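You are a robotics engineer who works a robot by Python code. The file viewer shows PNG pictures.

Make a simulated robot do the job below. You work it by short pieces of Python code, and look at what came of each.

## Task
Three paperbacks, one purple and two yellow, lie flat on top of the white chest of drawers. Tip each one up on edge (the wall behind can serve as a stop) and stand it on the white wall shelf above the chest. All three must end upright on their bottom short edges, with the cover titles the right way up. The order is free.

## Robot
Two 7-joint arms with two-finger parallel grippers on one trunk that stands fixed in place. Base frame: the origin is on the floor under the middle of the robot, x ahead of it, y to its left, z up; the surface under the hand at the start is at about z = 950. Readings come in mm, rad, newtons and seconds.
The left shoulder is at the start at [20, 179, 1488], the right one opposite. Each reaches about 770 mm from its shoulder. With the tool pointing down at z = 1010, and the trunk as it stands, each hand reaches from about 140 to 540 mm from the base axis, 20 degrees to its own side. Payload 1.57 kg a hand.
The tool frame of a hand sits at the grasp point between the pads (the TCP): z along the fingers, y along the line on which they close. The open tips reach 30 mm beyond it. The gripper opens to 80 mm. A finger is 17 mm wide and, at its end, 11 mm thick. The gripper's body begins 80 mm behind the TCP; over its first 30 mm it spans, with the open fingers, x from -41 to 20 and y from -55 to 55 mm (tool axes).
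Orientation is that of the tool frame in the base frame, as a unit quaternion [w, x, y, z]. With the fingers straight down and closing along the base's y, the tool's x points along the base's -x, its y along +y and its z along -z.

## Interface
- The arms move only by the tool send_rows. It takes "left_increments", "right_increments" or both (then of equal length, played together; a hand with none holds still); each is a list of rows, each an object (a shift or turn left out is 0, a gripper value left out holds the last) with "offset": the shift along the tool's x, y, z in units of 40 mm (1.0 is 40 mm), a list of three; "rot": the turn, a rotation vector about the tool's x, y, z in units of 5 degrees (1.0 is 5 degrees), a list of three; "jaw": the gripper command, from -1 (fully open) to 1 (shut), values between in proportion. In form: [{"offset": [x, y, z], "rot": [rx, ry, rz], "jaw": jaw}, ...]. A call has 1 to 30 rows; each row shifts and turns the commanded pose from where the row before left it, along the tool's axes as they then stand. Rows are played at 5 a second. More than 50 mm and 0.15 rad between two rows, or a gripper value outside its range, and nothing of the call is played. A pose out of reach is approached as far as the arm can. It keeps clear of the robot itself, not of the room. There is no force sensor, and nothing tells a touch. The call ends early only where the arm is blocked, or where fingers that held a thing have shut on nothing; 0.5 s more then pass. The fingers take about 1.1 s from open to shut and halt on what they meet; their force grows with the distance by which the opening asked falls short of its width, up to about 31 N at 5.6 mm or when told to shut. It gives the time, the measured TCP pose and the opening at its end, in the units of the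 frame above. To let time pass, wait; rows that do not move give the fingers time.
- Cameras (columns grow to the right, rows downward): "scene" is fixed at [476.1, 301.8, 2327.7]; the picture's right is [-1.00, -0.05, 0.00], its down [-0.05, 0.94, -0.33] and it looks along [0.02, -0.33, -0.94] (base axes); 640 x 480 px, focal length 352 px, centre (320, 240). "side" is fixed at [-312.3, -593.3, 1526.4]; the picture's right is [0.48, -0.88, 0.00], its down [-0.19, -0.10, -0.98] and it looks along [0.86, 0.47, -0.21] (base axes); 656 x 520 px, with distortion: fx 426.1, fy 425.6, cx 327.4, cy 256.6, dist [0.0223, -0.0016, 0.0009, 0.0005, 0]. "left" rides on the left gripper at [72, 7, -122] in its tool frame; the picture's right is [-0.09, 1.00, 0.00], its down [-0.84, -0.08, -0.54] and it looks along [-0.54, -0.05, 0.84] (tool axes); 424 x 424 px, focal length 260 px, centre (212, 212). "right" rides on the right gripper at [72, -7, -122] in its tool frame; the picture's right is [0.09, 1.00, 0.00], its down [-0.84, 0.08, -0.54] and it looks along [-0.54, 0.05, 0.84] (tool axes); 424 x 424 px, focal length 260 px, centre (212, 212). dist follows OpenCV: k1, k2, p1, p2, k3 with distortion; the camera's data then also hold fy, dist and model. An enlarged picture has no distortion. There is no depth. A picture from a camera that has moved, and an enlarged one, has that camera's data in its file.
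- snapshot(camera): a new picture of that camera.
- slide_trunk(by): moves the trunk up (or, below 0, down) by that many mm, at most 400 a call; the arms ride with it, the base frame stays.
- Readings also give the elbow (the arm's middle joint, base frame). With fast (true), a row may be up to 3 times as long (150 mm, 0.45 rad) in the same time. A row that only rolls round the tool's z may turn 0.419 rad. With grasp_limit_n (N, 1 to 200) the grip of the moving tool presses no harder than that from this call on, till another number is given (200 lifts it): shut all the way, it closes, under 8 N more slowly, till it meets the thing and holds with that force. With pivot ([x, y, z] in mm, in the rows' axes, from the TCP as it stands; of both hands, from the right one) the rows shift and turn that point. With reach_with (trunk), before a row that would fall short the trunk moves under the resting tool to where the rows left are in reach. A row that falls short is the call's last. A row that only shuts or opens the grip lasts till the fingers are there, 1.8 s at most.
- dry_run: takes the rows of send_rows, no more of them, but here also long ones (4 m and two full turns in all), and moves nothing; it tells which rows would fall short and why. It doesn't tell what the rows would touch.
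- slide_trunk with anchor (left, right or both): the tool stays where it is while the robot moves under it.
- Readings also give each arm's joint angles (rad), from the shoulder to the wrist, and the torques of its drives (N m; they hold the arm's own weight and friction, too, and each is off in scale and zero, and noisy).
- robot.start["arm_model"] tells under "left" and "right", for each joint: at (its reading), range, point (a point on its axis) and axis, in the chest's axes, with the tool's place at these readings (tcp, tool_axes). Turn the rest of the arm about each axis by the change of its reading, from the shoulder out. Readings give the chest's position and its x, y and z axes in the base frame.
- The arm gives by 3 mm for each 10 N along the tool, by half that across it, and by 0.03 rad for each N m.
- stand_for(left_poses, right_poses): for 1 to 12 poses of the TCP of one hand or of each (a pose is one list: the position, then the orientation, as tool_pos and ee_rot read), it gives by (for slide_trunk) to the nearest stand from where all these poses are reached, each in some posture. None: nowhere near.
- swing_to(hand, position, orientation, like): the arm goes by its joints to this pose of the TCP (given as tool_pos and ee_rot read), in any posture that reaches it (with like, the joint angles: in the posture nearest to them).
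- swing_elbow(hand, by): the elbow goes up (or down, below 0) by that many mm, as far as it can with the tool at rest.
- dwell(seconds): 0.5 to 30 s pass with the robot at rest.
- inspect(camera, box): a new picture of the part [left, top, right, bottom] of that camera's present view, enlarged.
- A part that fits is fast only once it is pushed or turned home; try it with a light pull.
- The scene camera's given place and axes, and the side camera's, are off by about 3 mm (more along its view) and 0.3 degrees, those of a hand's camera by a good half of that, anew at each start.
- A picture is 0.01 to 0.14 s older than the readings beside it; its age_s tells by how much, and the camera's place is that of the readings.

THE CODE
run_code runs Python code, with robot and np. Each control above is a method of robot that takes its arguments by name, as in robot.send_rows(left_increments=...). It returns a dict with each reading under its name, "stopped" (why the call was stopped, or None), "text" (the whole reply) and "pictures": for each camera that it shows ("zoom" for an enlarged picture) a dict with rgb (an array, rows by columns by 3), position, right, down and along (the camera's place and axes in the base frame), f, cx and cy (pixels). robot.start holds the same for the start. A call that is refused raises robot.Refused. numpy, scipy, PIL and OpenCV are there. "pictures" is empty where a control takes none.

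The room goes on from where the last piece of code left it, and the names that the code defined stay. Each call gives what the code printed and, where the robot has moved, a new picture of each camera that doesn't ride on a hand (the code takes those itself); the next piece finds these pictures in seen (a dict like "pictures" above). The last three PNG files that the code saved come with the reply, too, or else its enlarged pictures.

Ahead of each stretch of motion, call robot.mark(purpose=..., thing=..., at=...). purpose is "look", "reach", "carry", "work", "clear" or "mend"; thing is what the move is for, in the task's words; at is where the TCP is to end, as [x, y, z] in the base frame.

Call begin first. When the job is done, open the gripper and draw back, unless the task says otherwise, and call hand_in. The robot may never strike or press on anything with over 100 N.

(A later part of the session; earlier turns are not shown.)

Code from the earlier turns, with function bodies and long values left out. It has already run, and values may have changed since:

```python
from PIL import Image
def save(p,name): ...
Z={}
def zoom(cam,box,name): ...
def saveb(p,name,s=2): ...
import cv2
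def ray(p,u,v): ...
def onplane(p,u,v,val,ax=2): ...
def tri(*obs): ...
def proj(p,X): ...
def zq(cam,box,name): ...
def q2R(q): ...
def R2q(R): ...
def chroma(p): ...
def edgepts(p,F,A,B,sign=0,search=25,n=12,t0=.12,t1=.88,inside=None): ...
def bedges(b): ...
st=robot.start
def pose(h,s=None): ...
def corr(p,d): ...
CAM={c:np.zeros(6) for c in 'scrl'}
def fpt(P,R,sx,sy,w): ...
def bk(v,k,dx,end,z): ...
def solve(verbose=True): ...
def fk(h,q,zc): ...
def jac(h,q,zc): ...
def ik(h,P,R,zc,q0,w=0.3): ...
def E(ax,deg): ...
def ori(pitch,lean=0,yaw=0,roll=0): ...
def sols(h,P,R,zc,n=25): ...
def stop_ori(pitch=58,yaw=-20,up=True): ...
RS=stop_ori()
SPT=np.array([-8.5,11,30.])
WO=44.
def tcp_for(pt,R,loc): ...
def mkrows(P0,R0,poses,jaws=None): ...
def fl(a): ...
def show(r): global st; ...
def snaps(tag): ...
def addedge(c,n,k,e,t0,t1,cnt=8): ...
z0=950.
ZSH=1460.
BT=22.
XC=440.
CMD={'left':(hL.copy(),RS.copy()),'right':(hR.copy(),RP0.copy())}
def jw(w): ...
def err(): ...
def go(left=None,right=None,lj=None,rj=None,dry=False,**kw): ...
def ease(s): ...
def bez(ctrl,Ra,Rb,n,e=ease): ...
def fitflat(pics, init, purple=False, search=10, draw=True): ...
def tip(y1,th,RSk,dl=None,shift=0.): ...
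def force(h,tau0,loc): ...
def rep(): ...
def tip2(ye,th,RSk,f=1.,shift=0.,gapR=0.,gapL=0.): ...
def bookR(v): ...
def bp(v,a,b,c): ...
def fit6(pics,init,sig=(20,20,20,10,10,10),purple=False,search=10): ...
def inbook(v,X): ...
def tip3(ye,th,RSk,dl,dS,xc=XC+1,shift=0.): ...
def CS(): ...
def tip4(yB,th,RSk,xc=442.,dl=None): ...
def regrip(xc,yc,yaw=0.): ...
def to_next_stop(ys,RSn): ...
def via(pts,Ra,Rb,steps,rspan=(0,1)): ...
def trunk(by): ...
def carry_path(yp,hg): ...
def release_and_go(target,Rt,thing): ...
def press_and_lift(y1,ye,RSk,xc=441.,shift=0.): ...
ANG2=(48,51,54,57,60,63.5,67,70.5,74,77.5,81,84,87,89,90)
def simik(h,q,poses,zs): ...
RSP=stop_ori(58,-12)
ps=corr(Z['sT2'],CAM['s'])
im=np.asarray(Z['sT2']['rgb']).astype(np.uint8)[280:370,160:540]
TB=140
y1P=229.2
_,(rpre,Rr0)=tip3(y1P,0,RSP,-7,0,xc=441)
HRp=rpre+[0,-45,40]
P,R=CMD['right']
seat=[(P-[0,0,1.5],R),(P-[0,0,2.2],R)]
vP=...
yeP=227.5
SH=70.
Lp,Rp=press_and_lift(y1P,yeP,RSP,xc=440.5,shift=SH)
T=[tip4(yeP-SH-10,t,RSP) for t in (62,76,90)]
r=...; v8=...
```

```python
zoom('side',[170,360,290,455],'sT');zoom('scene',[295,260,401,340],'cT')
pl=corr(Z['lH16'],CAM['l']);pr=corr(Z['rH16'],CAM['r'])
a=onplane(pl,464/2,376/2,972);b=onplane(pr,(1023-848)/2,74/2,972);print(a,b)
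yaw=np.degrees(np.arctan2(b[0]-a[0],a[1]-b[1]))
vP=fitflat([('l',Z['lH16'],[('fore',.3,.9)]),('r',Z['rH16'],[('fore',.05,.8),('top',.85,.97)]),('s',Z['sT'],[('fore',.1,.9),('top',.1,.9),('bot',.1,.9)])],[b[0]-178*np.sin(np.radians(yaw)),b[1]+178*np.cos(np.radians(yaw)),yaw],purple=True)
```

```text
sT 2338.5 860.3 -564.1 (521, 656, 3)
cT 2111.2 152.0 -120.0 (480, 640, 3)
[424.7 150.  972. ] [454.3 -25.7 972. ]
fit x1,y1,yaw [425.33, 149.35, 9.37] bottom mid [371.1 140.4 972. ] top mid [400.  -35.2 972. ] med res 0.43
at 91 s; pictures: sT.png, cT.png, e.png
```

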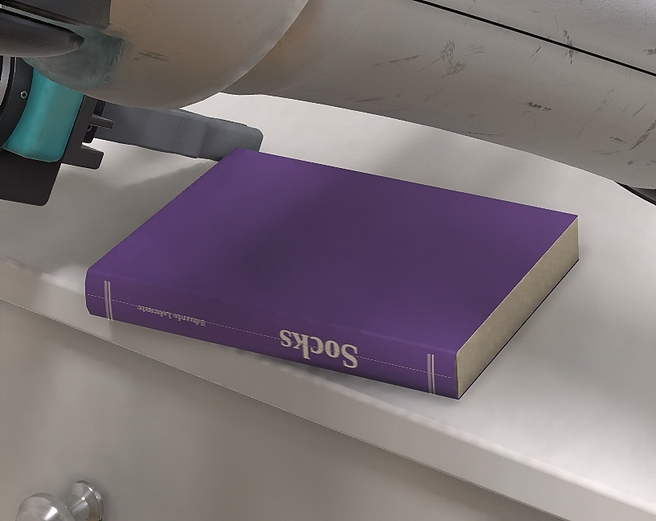

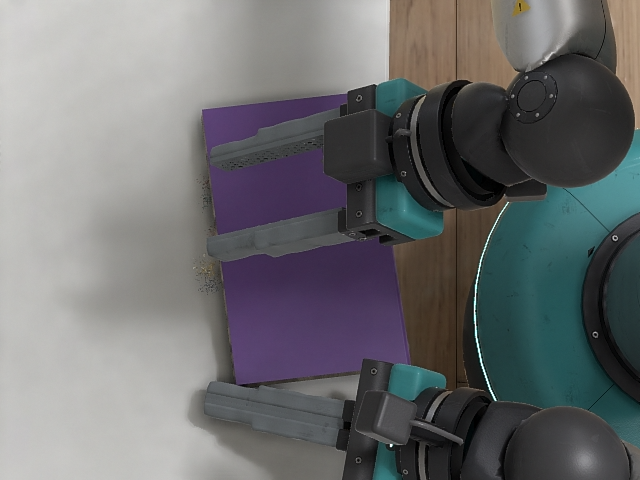

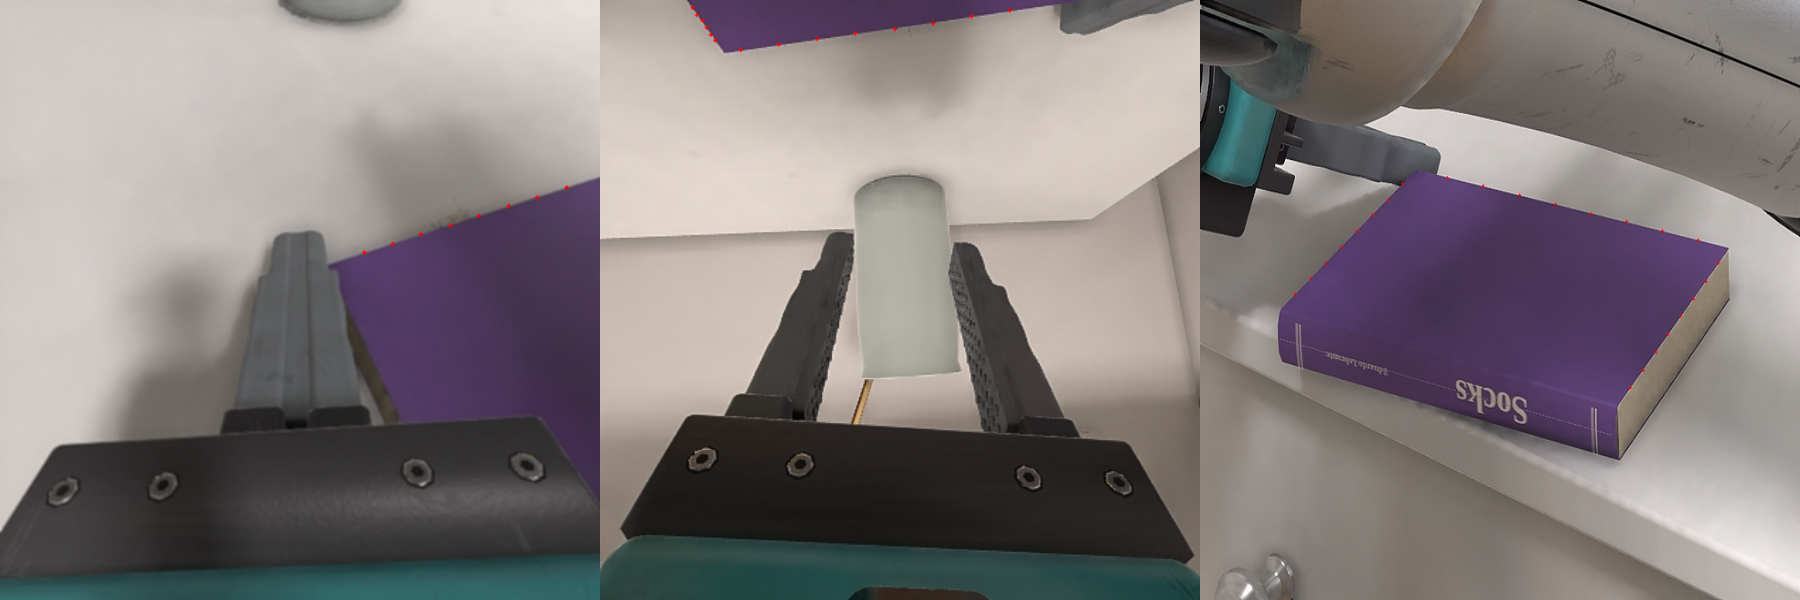

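```python
XC=450.
RQ=ori(28);QPT=np.array([-8.5,0,30.]);hq=z0+5+17*np.sin(np.radians(28))
q_a=tcp_for([311,46,hq],RQ,QPT);q_b=tcp_for([395.5,46,hq],RQ,QPT)
Pn,Rn=CMD['right']
Rp=via([Pn,q_a+[35,3,62],q_a+[0,0,24],q_a],Rn,RQ,[14,30,18,8],rspan=(0,.8))+bez([q_a,q_b],RQ,RQ,10,lambda s:.5*s+.5*ease(s))
_,(rpre,Rr0)=tip3(133,0,RS,-7,0,xc=XC+1);HRp=rpre+[0,-10,36]
back=via([q_b,q_b+[-8,0,10],q_b+[-6,-12,32],HRp+[-8,35,6],HRp],RQ,Rr0,[8,14,22,24,10],rspan=(.15,1))
Lp=bez([CMD['left'][0],tcp_for([XC-4,165,z0+14],RS,SPT)],RSP,RS,5)
print('lowest tip on the way back',[np.round(p+R@np.array([8.5,-33,30])).tolist() for p,R in back])
print(simik('right',st['right_joint angles'],Rp[:-10],1341),simik('left',st['left_joint angles'],Lp,1341),len(Rp),len(back))
robot.mark(purpose='mend',thing='purple paperback',at=fl(HRp))
r=go(Lp,Rp+back)
snaps('H17')
```

```text
lowest tip on the way back [[374.0, 13.0, 962.0], [373.0, 10.0, 976.0], [377.0, -2.0, 989.0], [392.0, -12.0, 994.0], [411.0, -21.0, 996.0], [430.0, -30.0, 997.0], [444.0, -45.0, 996.0], [449.0, -60.0, 993.0], [451.0, -71.0, 990.0]]
([0.71, 0.23, -1.5, 2.09, 0.25, -1.87, 1.58], array([ 210.1, -219.1, 1122.2])) ([-0.1, 0.75, -0.36, 2.0, 0.33, -0.59, -2.59], array([  23.8,  370.5, 1119.8])) 20 9
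  left 29 rows, max step 6.9 mm 2.0 deg
  right 29 rows, max step 27.4 mm 8.6 deg
stopped: None t 97.5 chest [-0.2, 0.6, 1341.3]
  left [427.8, 184.3, 983.8] w 0.0 q [-0.105, 0.756, -0.365, 2.004, 0.333, -0.586, -2.578] elb [21.2, 373.4, 1122.6] tau [4.09, 4.92, 3.2, 4.03, -0.17, 0.68, -0.02]
  right [434.0, -61.1, 1027.1] w 43.8 q [0.543, 0.822, -1.091, 2.093, 0.197, -0.827, 1.613] elb [142.1, -374.1, 1162.9] tau [11.92, 2.04, 6.76, 2.62, -0.35, 0.22, -0.1]
  err left [-1.7  0.1 -1.4] [-0.17, 0.23, 0.17]
  err right [-1.8 -1.5 -3.8] [0.08, -0.12, -0.13]
at 98 s; pictures: scene, side, hands.png
```

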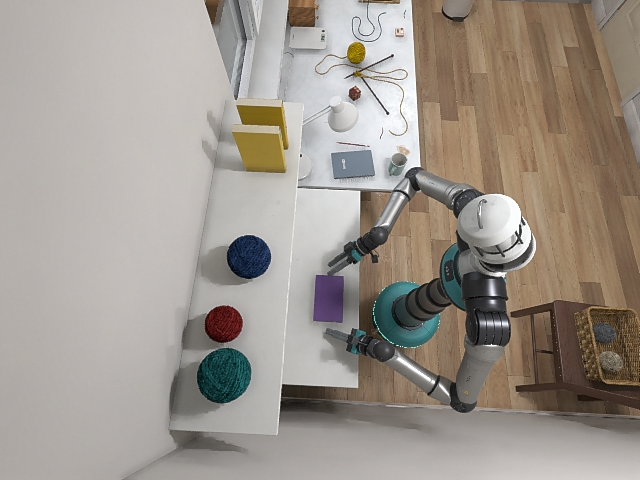

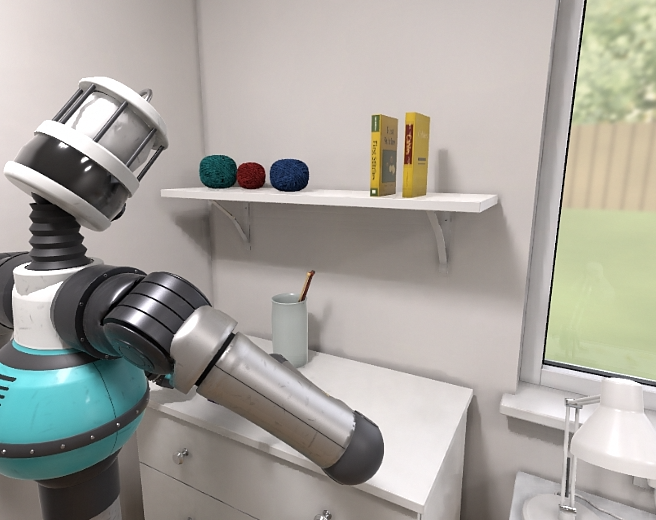

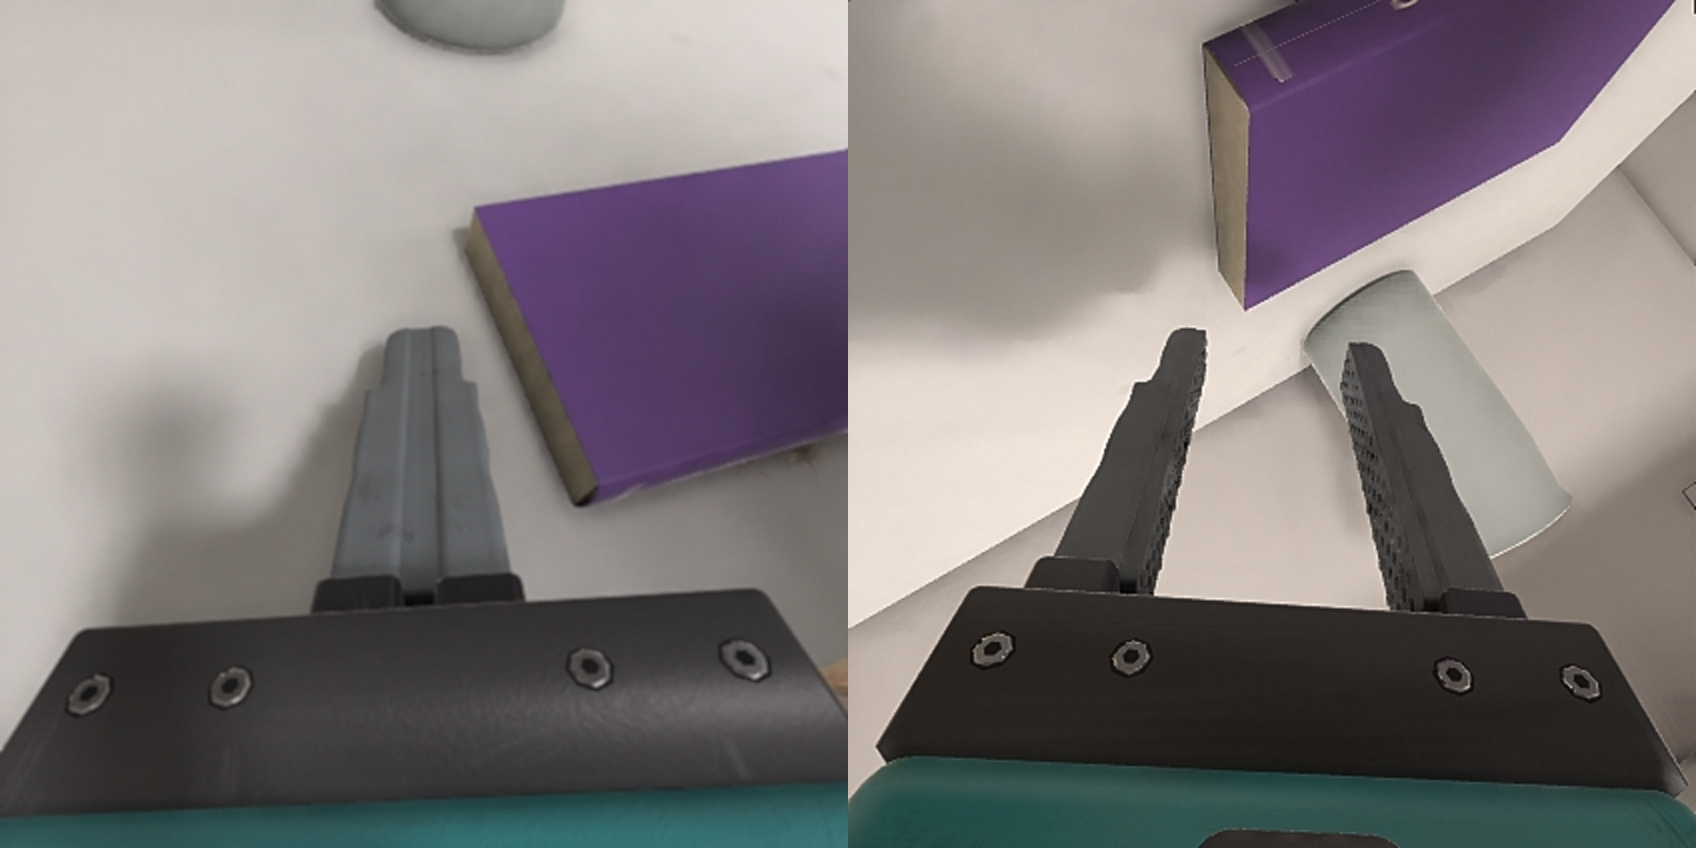

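```python
CMD['right']=(CMD['right'][0]-[.5,2,2.5],CMD['right'][1])
pl=corr(Z['lH17'],CAM['l']);a=onplane(pl,474/2,207/2,972);print(a)
vP=fitflat([('l',Z['lH17'],[('fore',.2,.9),('bot',.1,.9)]),('r',Z['rH17'],[('top',.1,.9)])],[a[0],a[1],0],purple=True,draw=False)
tauL0=np.array(st['left_joint torques'])
XC=vP[0]-55;y1P=vP[1]-55*np.sin(np.radians(vP[2]));yeP=y1P-2
Lp,Rp=press_and_lift(y1P,yeP,RS,xc=XC+1)
T=[tip4(yeP-10,t,RS,xc=XC+1.5) for t in (62,76,90)]
go(Lp+[a for a,b in T],Rp+[b for a,b in T],dry=True)
print(simik('right',st['right_joint angles'],Rp+[b for a,b in T],1341))
def chk(tag,th,yb):
    global v8
    rep();snaps(tag)
    try:
        v8=fit6([('l',Z['l'+tag],[('fore',.05,.6),('bot',.65,.95)]),('r',Z['r'+tag],[('fore',.1,.9),('top',.1,.9),('fspine',.6,.95)])],[XC+2,yb,950,th,0,0],sig=(2,20,20,10,10,10),purple=True)
        C,S=CS();print('C in book',inbook(v8,C),'S in book',inbook(v8,S),'A',bp(v8,0,0,BT))
    except Exception as ex: print(ex)
if abs(vP[2])<2:
    robot.mark(purpose='work',thing='tip the purple paperback up on edge',at=fl(T[-1][1][0]))
    r=go(Lp[:18],Rp[:18]);chk('H18',23.5,yeP-5.4)
```

```text
[503.8 140.5 972. ]
fit x1,y1,yaw [503.7, 140.69, -0.25] bottom mid [448.7 140.9 972. ] top mid [447.9 -37.1 972. ] med res 0.03
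  left 30 rows, max step 9.7 mm 0.0 deg
  right 30 rows, max step 48.4 mm 4.3 deg
DRY: every row is in reach
([1.05, -0.19, -1.32, 1.62, 0.13, -1.84, 1.36], array([ 267.5,  -97.1, 1208.3]))
  left 18 rows, max step 7.8 mm 0.0 deg
  right 18 rows, max step 14.1 mm 2.2 deg
stopped: None t 101.6 chest [-0.6, 0.3, 1340.3]
  left [427.8, 157.4, 982.8] w 0.0 q [-0.089, 0.649, -0.393, 2.026, 0.204, -0.677, -2.56] elb [25.5, 346.9, 1099.7] tau [3.75, -1.36, -2.87, 7.76, 1.62, 2.16, -0.07]
  right [436.8, -10.8, 1060.9] w 45.6 q [0.735, 0.538, -1.197, 2.115, 0.148, -1.393, 1.482] elb [205.7, -307.6, 1152.1] tau [12.58, -4.52, 3.05, 4.27, 0.85, 2.12, 0.13]
  err left [-0.4  7.7  0.5] [1.19, -0.26, 1.24]
  err right [ 2.9 -4.4  1.3] [-1.57, -0.32, -1.19]
F on stop [-1.4 15.3  2.7]
C [ 452.5  -24.9 1028.6]
S [444.8 139.  961.3]
B [447.9 135.4 952. ] theta,roll,yaw [22.48, 0.72, 1.32] med res 0.22
C in book [  0.8 177.5   9.5] S in book [-3.1  0.2 10. ] A [448.  143.8 972.3]
at 102 s; pictures: scene, side, hands.png, e.png
```

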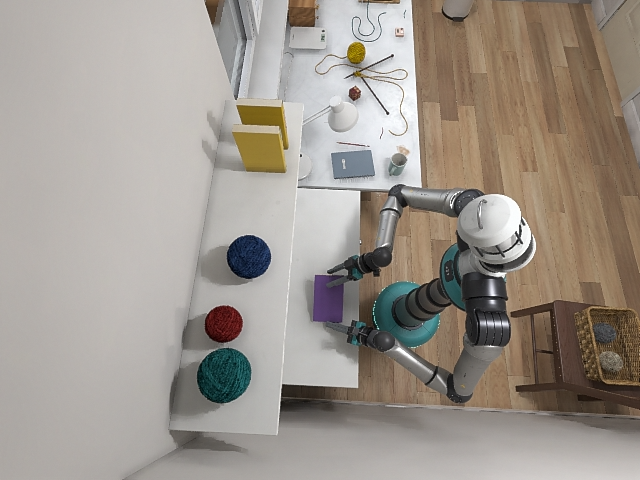

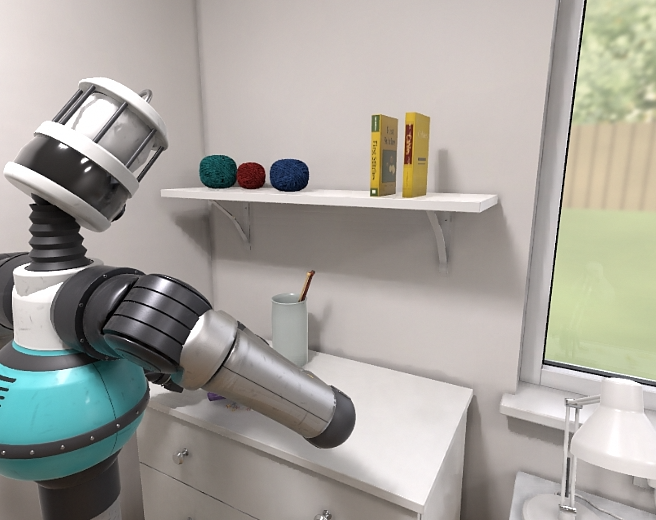

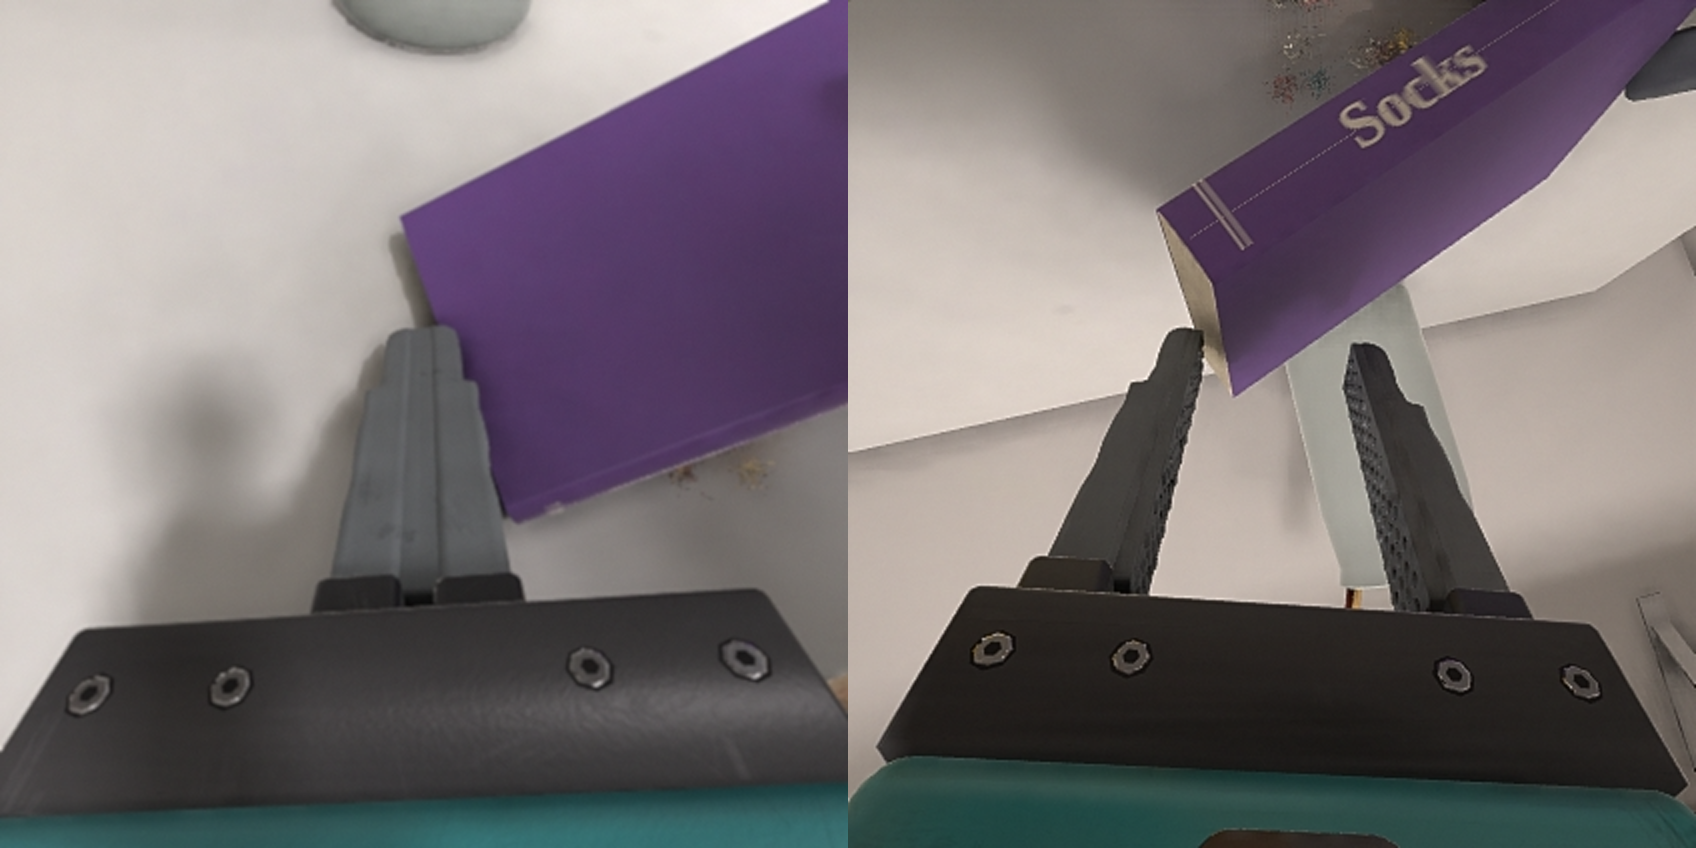

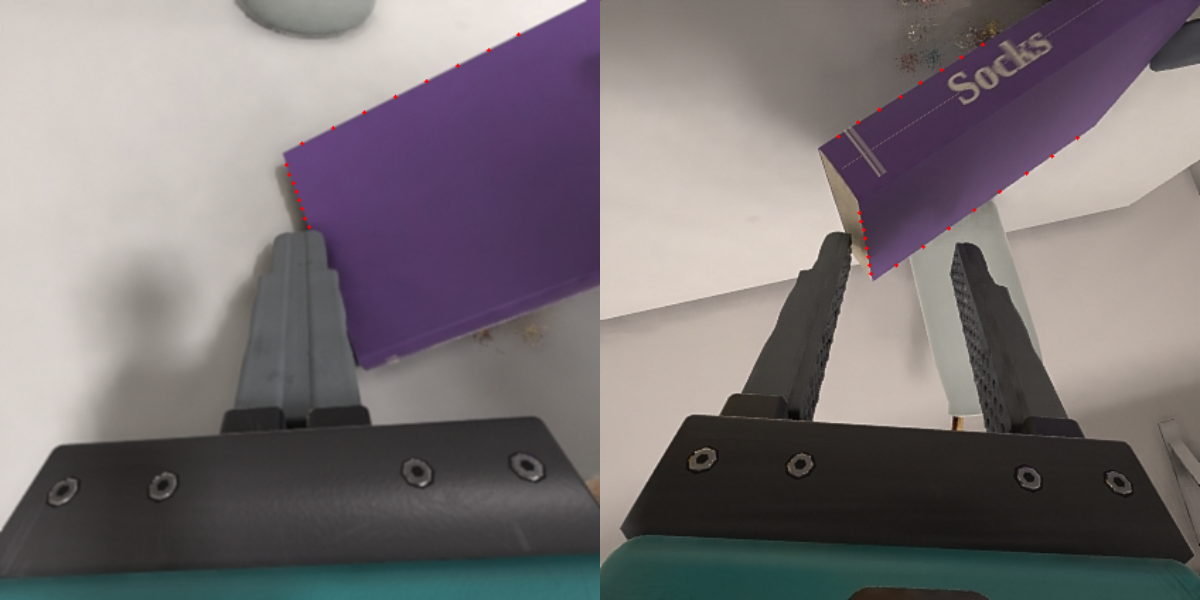

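```python
T=[tip3(yeP,t,RS,8.5+5*np.sin(np.radians(t)),8.5,xc=np.interp(t,[24,34],[XC+1,XC-1.5])) for t in (25.5,28,31,34,37,40,43,45.5,47.2,48)]
r=go([a for a,b in T],[b for a,b in T]);chk('H19',45.5,yeP-9.6)
```

```text
left 10 rows, max step 0.8 mm 0.0 deg
  right 10 rows, max step 8.4 mm 1.6 deg
stopped: None t 103.9 chest [-1.1, -0.7, 1340.4]
  left [427.2, 157.8, 978.2] w 0.0 q [-0.099, 0.634, -0.382, 2.016, 0.206, -0.67, -2.583] elb [22.2, 341.3, 1098.6] tau [4.25, -1.06, -3.28, 8.06, 1.87, 2.46, -0.06]
  right [432.9, 34.5, 1114.6] w 45.4 q [0.899, 0.283, -1.241, 2.066, 0.157, -1.751, 1.381] elb [250.2, -236.6, 1166.9] tau [9.18, -4.48, 1.98, 1.89, 1.75, 1.58, 0.19]
  err left [-1.   8.1 -0. ] [1.22, -0.01, 1.21]
  err right [ 2.1 -2.9  5.5] [-1.24, -1.04, -0.89]
F on stop [-1.7 16.8  2.2]
C [ 449.6   14.6 1086.1]
S [444.1 139.4 956.6]
B [449.8 128.8 949.4] theta,roll,yaw [46.62, 0.06, 0.1] med res 0.03
C in book [ -0.4 177.7  10.9] S in book [-5.7 -2.1 12.6] A [449.8 144.8 964.5]
at 104 s; pictures: scene, side, hands.png, e.png
```

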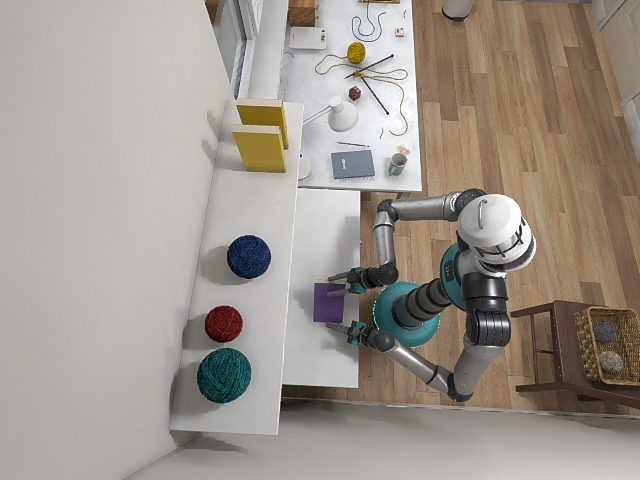

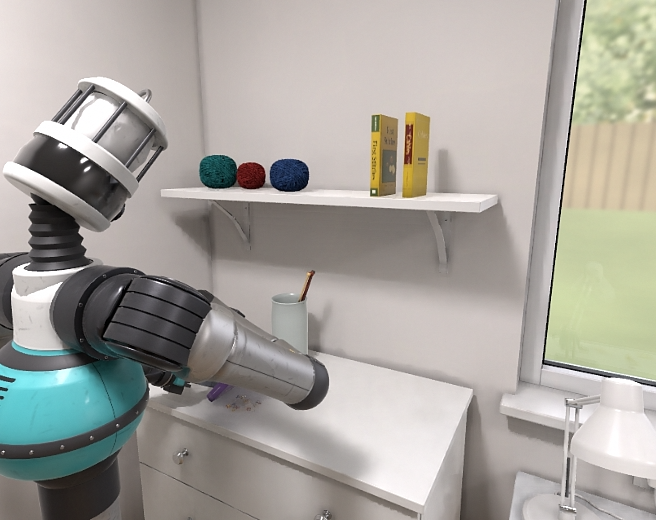

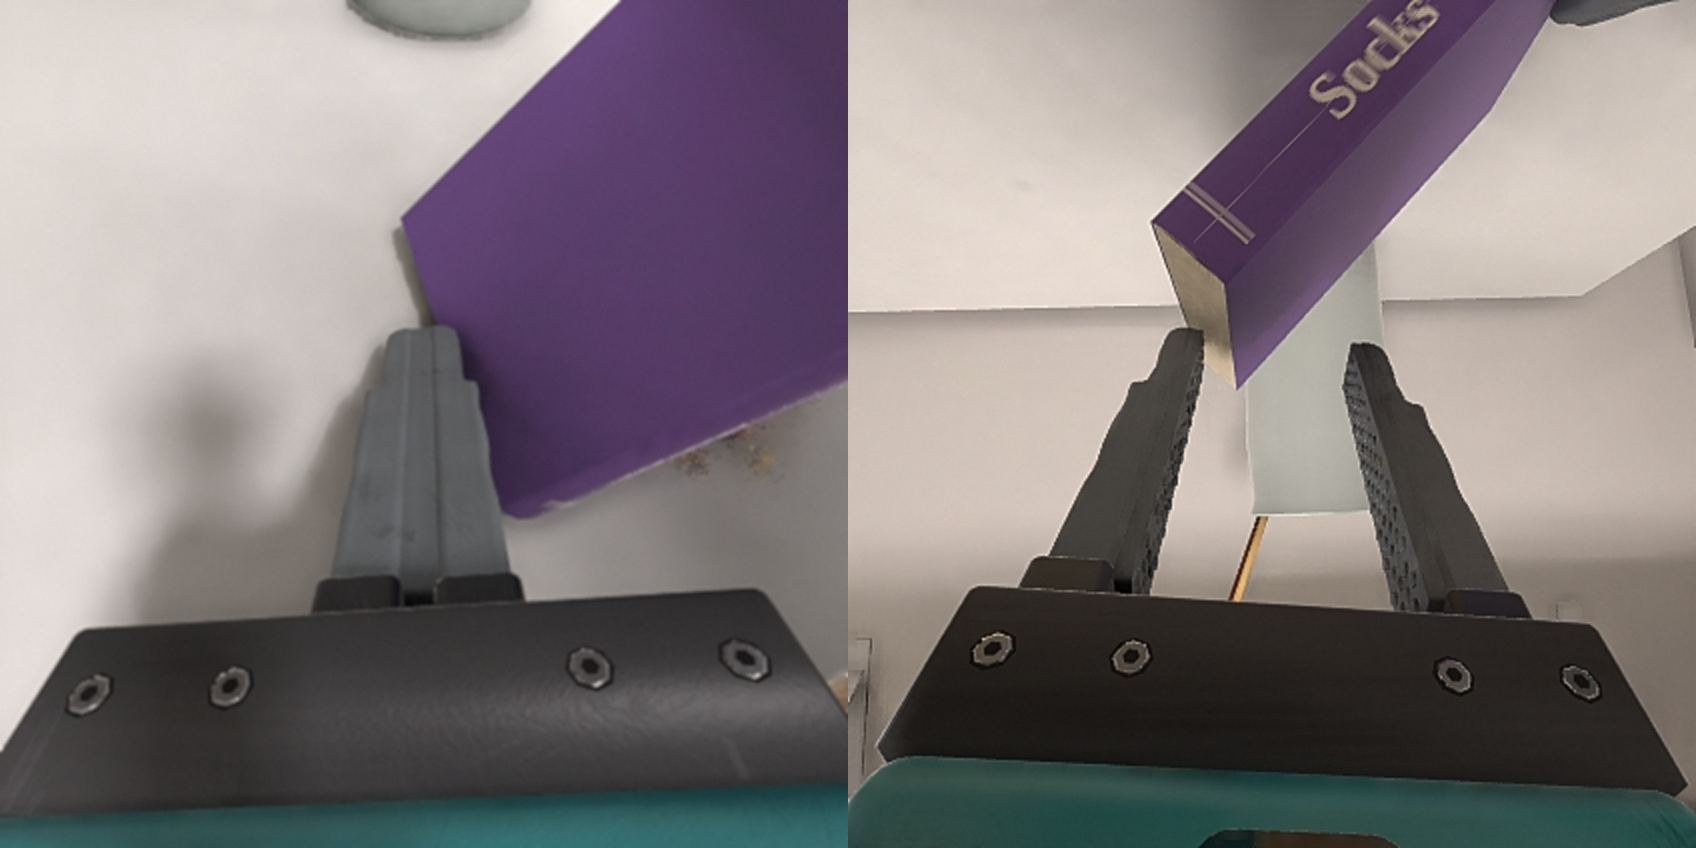

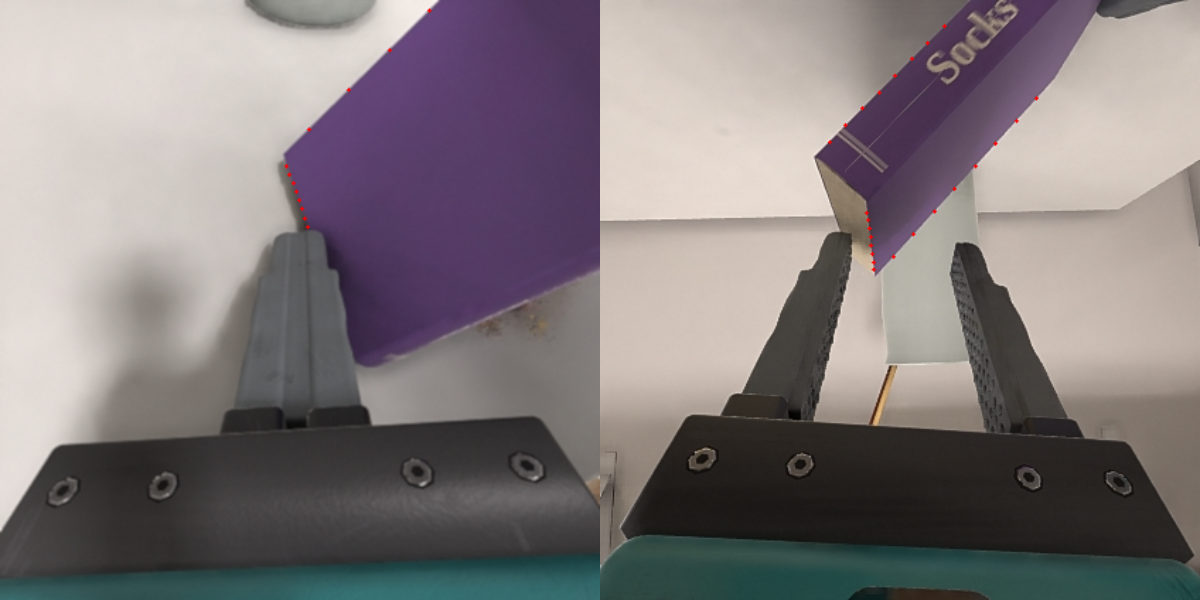

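```python
T=[tip4(128.8,t,RS,xc=448.) for t in ANG2]
r=go([a for a,b in T],[(b[0]-[0,2.5*(t-48)/42,0],b[1]) for (a,b),t in zip(T,ANG2)])
rep();snaps('H20')
zoom('side',[160,290,320,420],'sT')
zoom('scene',[277,270,397,360],'cT')
try:
    v9=fit6([('l',Z['lH20'],[('fore',.05,.4),('bot',.75,.95)]),('r',Z['rH20'],[('fore',.3,.9),('fspine',.65,.95)])],[449,127,950,90,0,0],sig=(3,20,.3,10,10,10),purple=True)
    C,S=CS();print('C in book',inbook(v9,C),'centre',bp(v9,0,89,11),'axes',np.round(bookR(v9)*1000))
except Exception as ex: print(ex)
```

```text
left 15 rows, max step 2.3 mm 0.0 deg
  right 15 rows, max step 10.4 mm 1.1 deg
stopped: None t 107.1 chest [-0.5, -0.5, 1339.9]
  left [426.6, 172.5, 983.8] w 0.0 q [-0.101, 0.717, -0.377, 2.018, 0.288, -0.618, -2.574] elb [25.7, 364.3, 1113.2] tau [4.56, 4.54, 2.96, 3.73, -0.18, 0.74, -0.04]
  right [428.7, 164.2, 1153.5] w 43.7 q [1.068, -0.197, -1.325, 1.621, 0.138, -1.857, 1.365] elb [267.3, -95.1, 1210.6] tau [10.35, -2.14, 4.09, 0.41, 0.73, -0.01, 0.08]
  err left [-1.6  0.5 -0.4] [0.22, -0.0, -0.11]
  err right [-1.8  4.4  5.2] [-0.21, -0.57, -0.1]
F on stop [-3.   1.4  1.9]
C [ 446.4  142.2 1128. ]
S [443.1 153.3 962.5]
sT 1712.6 678.1 -133.8 (521, 656, 3)
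cT 1876.6 229.3 -160.0 (480, 640, 3)
B [448.8 129.3 950. ] theta,roll,yaw [89.98, -0.28, 0.28] med res 0.05
C in book [ -2.3 178.   13. ] centre [ 448.7  140.3 1039. ] axes [[1000.    0.  -10.]
 [  10.   -0. 1000.]
 [   0. 1000.    0.]]
at 107 s; pictures: scene, side, sT.png, cT.png, e.png
```

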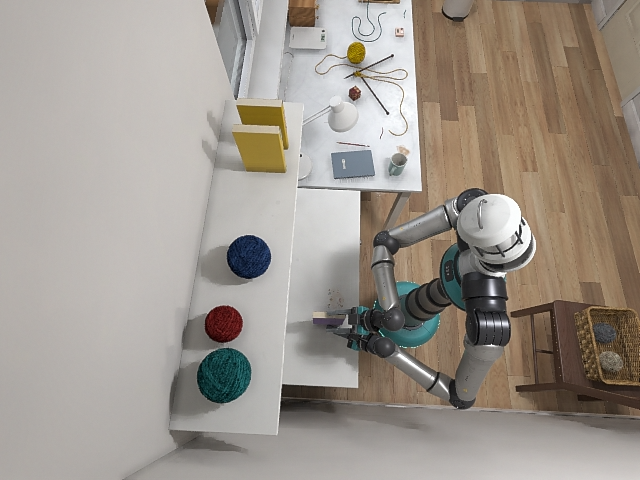

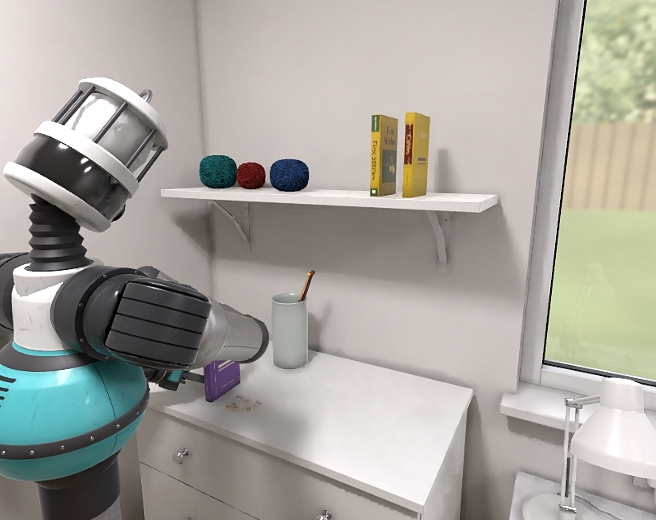

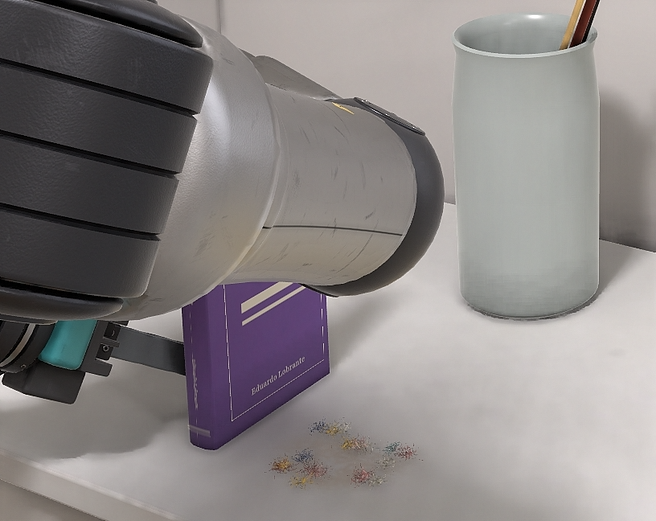

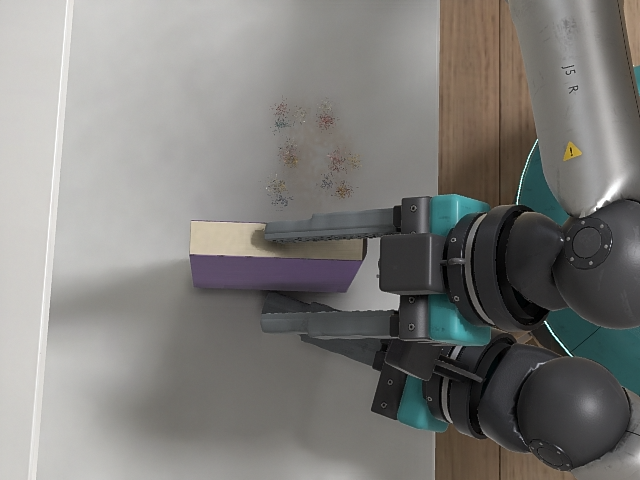

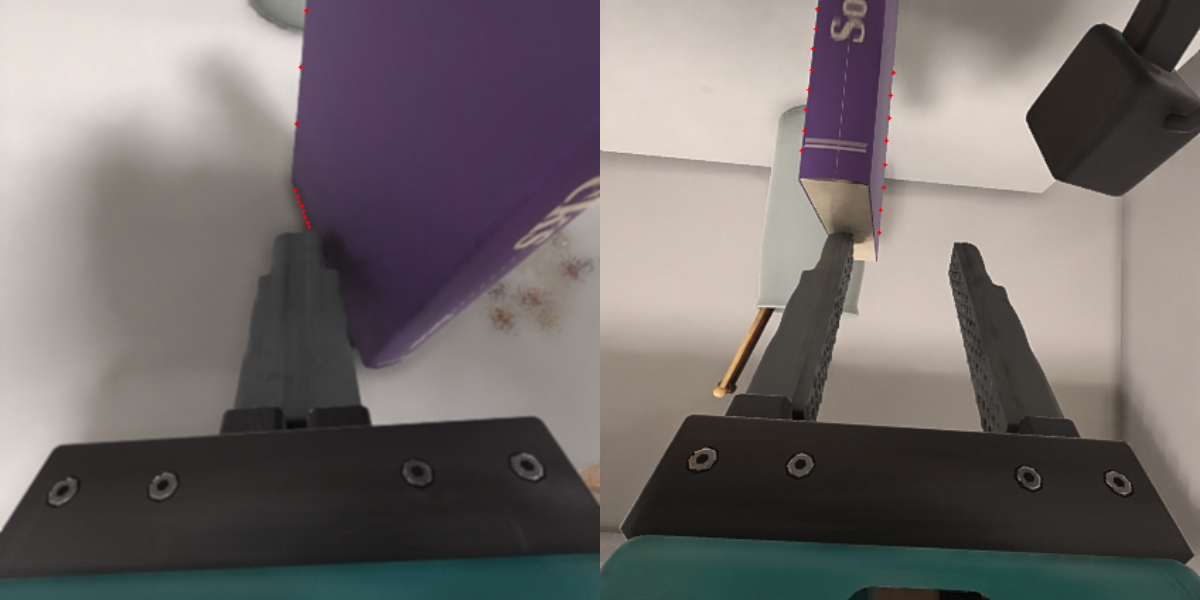

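```python
RLE=stop_ori(58,10);Pn,Rn=CMD['left'];a=Pn+[-2,7,5]
Lp=[(a,Rn)]+bez([a,a+[-5,55,14],np.array([410,280,1008.])],Rn,RLE,7,lambda s:.5*s+.5*ease(s))
qm,em=simik('left',st['left_joint angles'],Lp,1340);print(qm,em,max(simik('left',st['left_joint angles'],Lp[:k],1340)[1][1] for k in range(1,9)))
Rp,G,Rg=regrip(449.5,138.3)
Rall=[CMD['right']]*2+Rp+[Rp[-1]]
if em[1]<415:
    robot.mark(purpose='reach',thing='purple paperback',at=fl(G))
    r=go(Lp,Rall,lj=[None]*4+[-1],rj=[None]*(len(Rall)-1)+[1])
    snaps('H21')
```

```text
[-0.27, 0.62, -0.13, 2.15, -0.09, -0.91, -2.45] [ -17.1  346.3 1102.8] 369.94060967418363
  left 14 rows, max step 18.5 mm 4.5 deg
  right 14 rows, max step 19.5 mm 1.5 deg
stopped: None t 110.9 chest [-0.0, -0.3, 1339.9]
  left [407.2, 280.2, 1007.9] w 79.6 q [-0.281, 0.625, -0.122, 2.159, -0.091, -0.906, -2.452] elb [-20.7, 346.6, 1103.4] tau [2.9, 5.11, 2.72, 4.21, -0.43, 0.56, -0.04]
  right [443.6, 141.6, 1092.7] w 21.5 q [0.972, -0.086, -1.454, 1.621, -0.003, -1.71, 1.454] elb [262.2, -127.0, 1181.7] tau [15.51, -2.72, 7.13, 2.42, -0.67, -0.01, -0.09]
  err left [-2.8  0.2 -0.1] [0.02, -0.04, -0.2]
  err right [2.1 3.3 2.7] [-0.1, -0.28, -0.05]
at 111 s; pictures: scene, side, hands.png
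```

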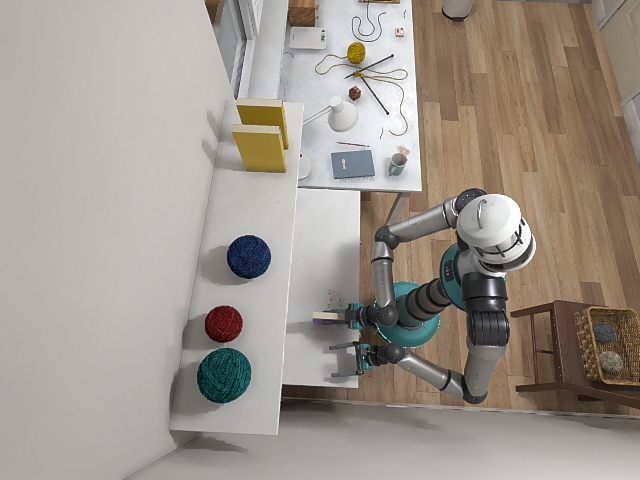

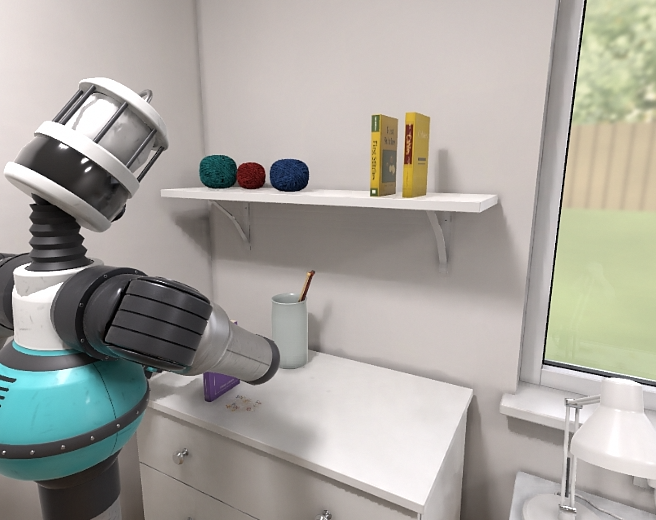

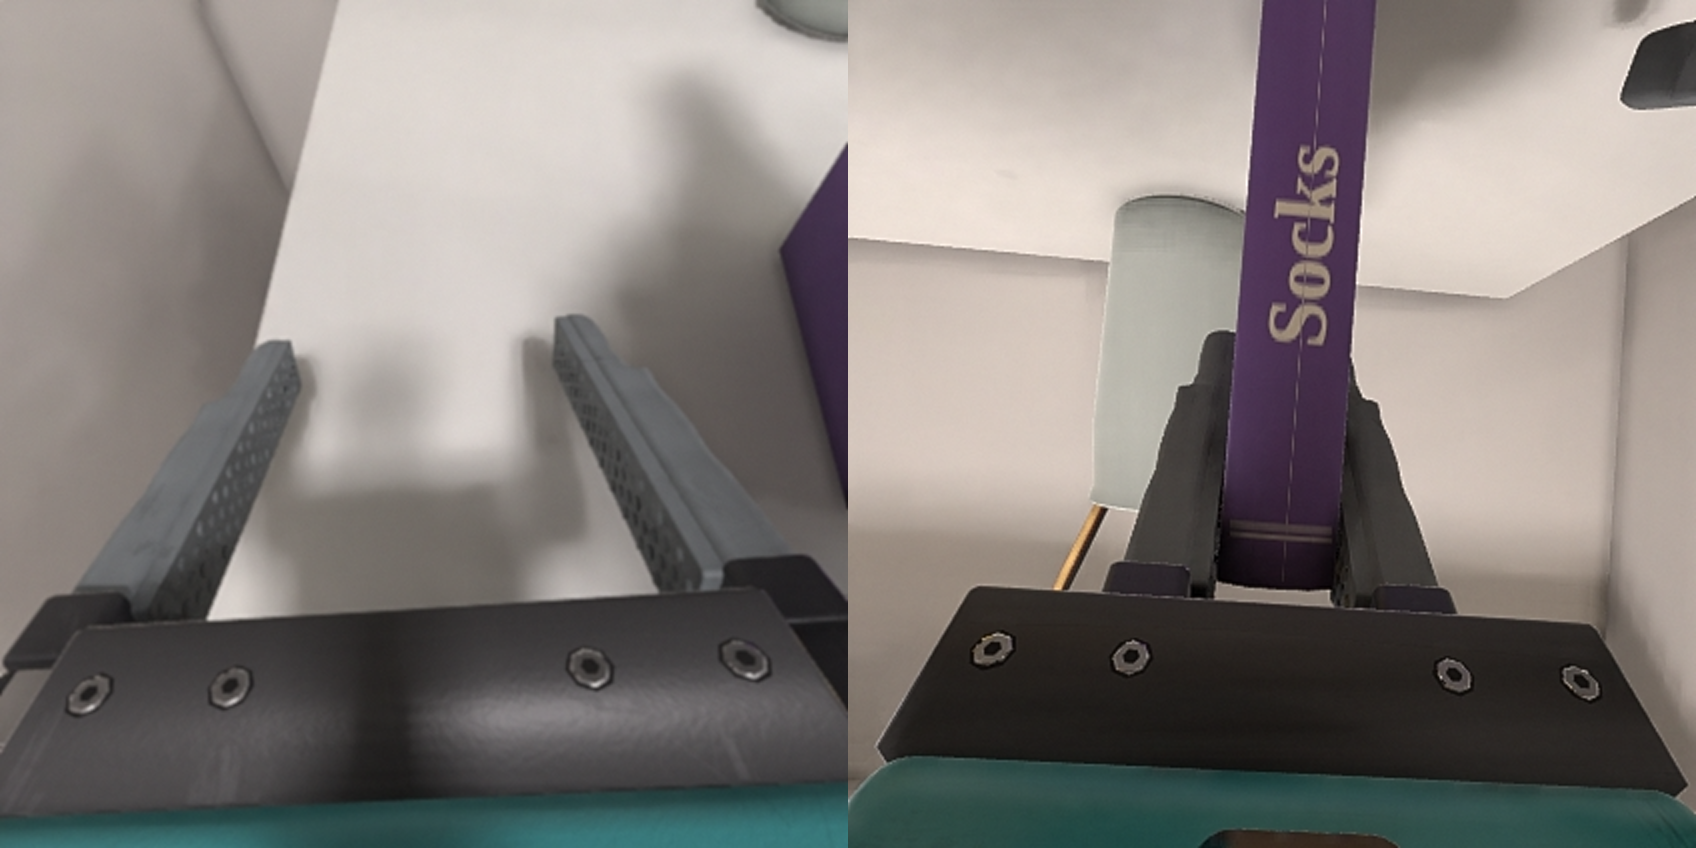

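```python
HG=st['right_tool_pos'][2]-z0;YP=-139.;XP=641.
robot.mark(purpose='carry',thing='purple paperback to the wall shelf',at=[XP,YP,ZSH+HG])
trunk(141)
Rp=carry_path(YP,HG)
print(simik('right',st['right_joint angles'],Rp,1481))
r=go(right=Rp)
if r and not r['stopped']:
    zoom('side',[280,80,460,223],'sT');zoom('scene',[205,125,325,215],'cT')
    P,R=pose('right');gap=P[2]-HG-ZSH
    vs=fit6([('c',Z['cT'],[('fore',.1,.9),('top',.4,.9),('bot',.1,.95)]),('s',Z['sT'],[('ffore',.05,.2),('fbot',.1,.9)])],[P[0]+6,P[1]-11,ZSH+gap,90,0,0],purple=True)
    print('gap',gap,vs[2]-ZSH)
    if abs(vs[2]-ZSH-gap)<2.5 and abs(vs[3]-90)<1.5:
        tauR0=np.array(st['right_joint torques'])
        P,R=CMD['right'];d=max(gap,vs[2]-ZSH)+2.5
        r=go(right=[(P-[0,0,d*s],R) for s in (.35,.68,.9,1)])
        print('F',force('right',tauR0,np.zeros(3)),'bottom',st['right_tool_pos'][2]-HG)
        zoom('side',[325,140,435,227],'sT2')
```

```text
stopped: None t 113.2 chest [1.7, 0.6, 1480.4]
  left [409.1, 279.8, 1148.3] w 79.6 q [-0.284, 0.613, -0.112, 2.161, -0.086, -0.906, -2.47] elb [-18.5, 345.7, 1243.4] tau [3.23, 5.47, 2.69, 4.23, -0.33, 0.45, -0.04]
  right [444.0, 141.7, 1231.7] w 21.5 q [0.979, -0.084, -1.459, 1.621, 0.005, -1.71, 1.461] elb [263.4, -126.0, 1324.7] tau [17.86, -3.21, 7.97, 2.31, -0.93, -0.04, -0.14]
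  err left [-0.9 -0.2 -0.7] [-0.04, 0.05, -0.09]
  err right [2.5 3.4 0.7] [-0.15, -0.28, -0.21]
([1.72, 0.27, -0.74, 1.03, 0.65, -1.54, 0.44], array([ 299.6, -237.1, 1544.7]))
  right 22 rows, max step 41.4 mm 0.0 deg
stopped: None t 118.2 chest [0.2, 0.6, 1481.7]
  left [409.2, 278.8, 1148.5] w 79.6 q [-0.283, 0.609, -0.113, 2.154, -0.089, -0.899, -2.471] elb [-20.3, 342.7, 1242.3] tau [2.9, 5.62, 2.79, 4.16, -0.44, 0.59, -0.03]
  right [642.3, -134.6, 1612.1] w 21.5 q [1.902, 0.374, -1.19, 1.026, 1.007, -1.37, 0.595] elb [281.8, -261.1, 1583.9] tau [24.53, 0.15, 7.25, 0.37, -0.54, 0.61, -0.07]
  err left [-0.8 -1.2 -0.5] [0.02, -0.04, -0.2]
  err right [1.3 4.4 1.4] [0.0, -0.18, 0.0]
sT 1555.5 173.1 643.4 (521, 656, 3)
cT 1876.6 613.3 613.3 (480, 640, 3)
B [ 646.7 -147.6 1470.2] theta,roll,yaw [89.92, 0.37, 0.38] med res 0.06
gap 9.399999999999864 10.240193989726322
  right 4 rows, max step 4.5 mm 0.0 deg
stopped: None t 119.3 chest [-0.0, 1.0, 1481.7]
  left [409.0, 279.1, 1148.5] w 79.6 q [-0.283, 0.609, -0.113, 2.154, -0.089, -0.899, -2.471] elb [-20.3, 342.7, 1242.3] tau [3.05, 4.88, 2.67, 3.95, -0.44, 0.59, -0.04]
  right [641.0, -136.4, 1601.5] w 21.5 q [1.874, 0.398, -1.189, 1.075, 0.995, -1.363, 0.621] elb [283.3, -265.4, 1575.0] tau [20.35, 0.08, 5.87, -0.01, -0.34, 0.1, -0.17]
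  err left [-1.  -0.9 -0.5] [0.02, -0.04, -0.2]
  err right [0.  2.6 3.5] [0.15, -0.44, -0.05]
F [-3.1  0.2  5.4] bottom 1458.8
sT2 2544.6 14.5 696.9 (521, 656, 3)
at 119 s; pictures: scene, side, cT.png, e.png, sT2.png
```

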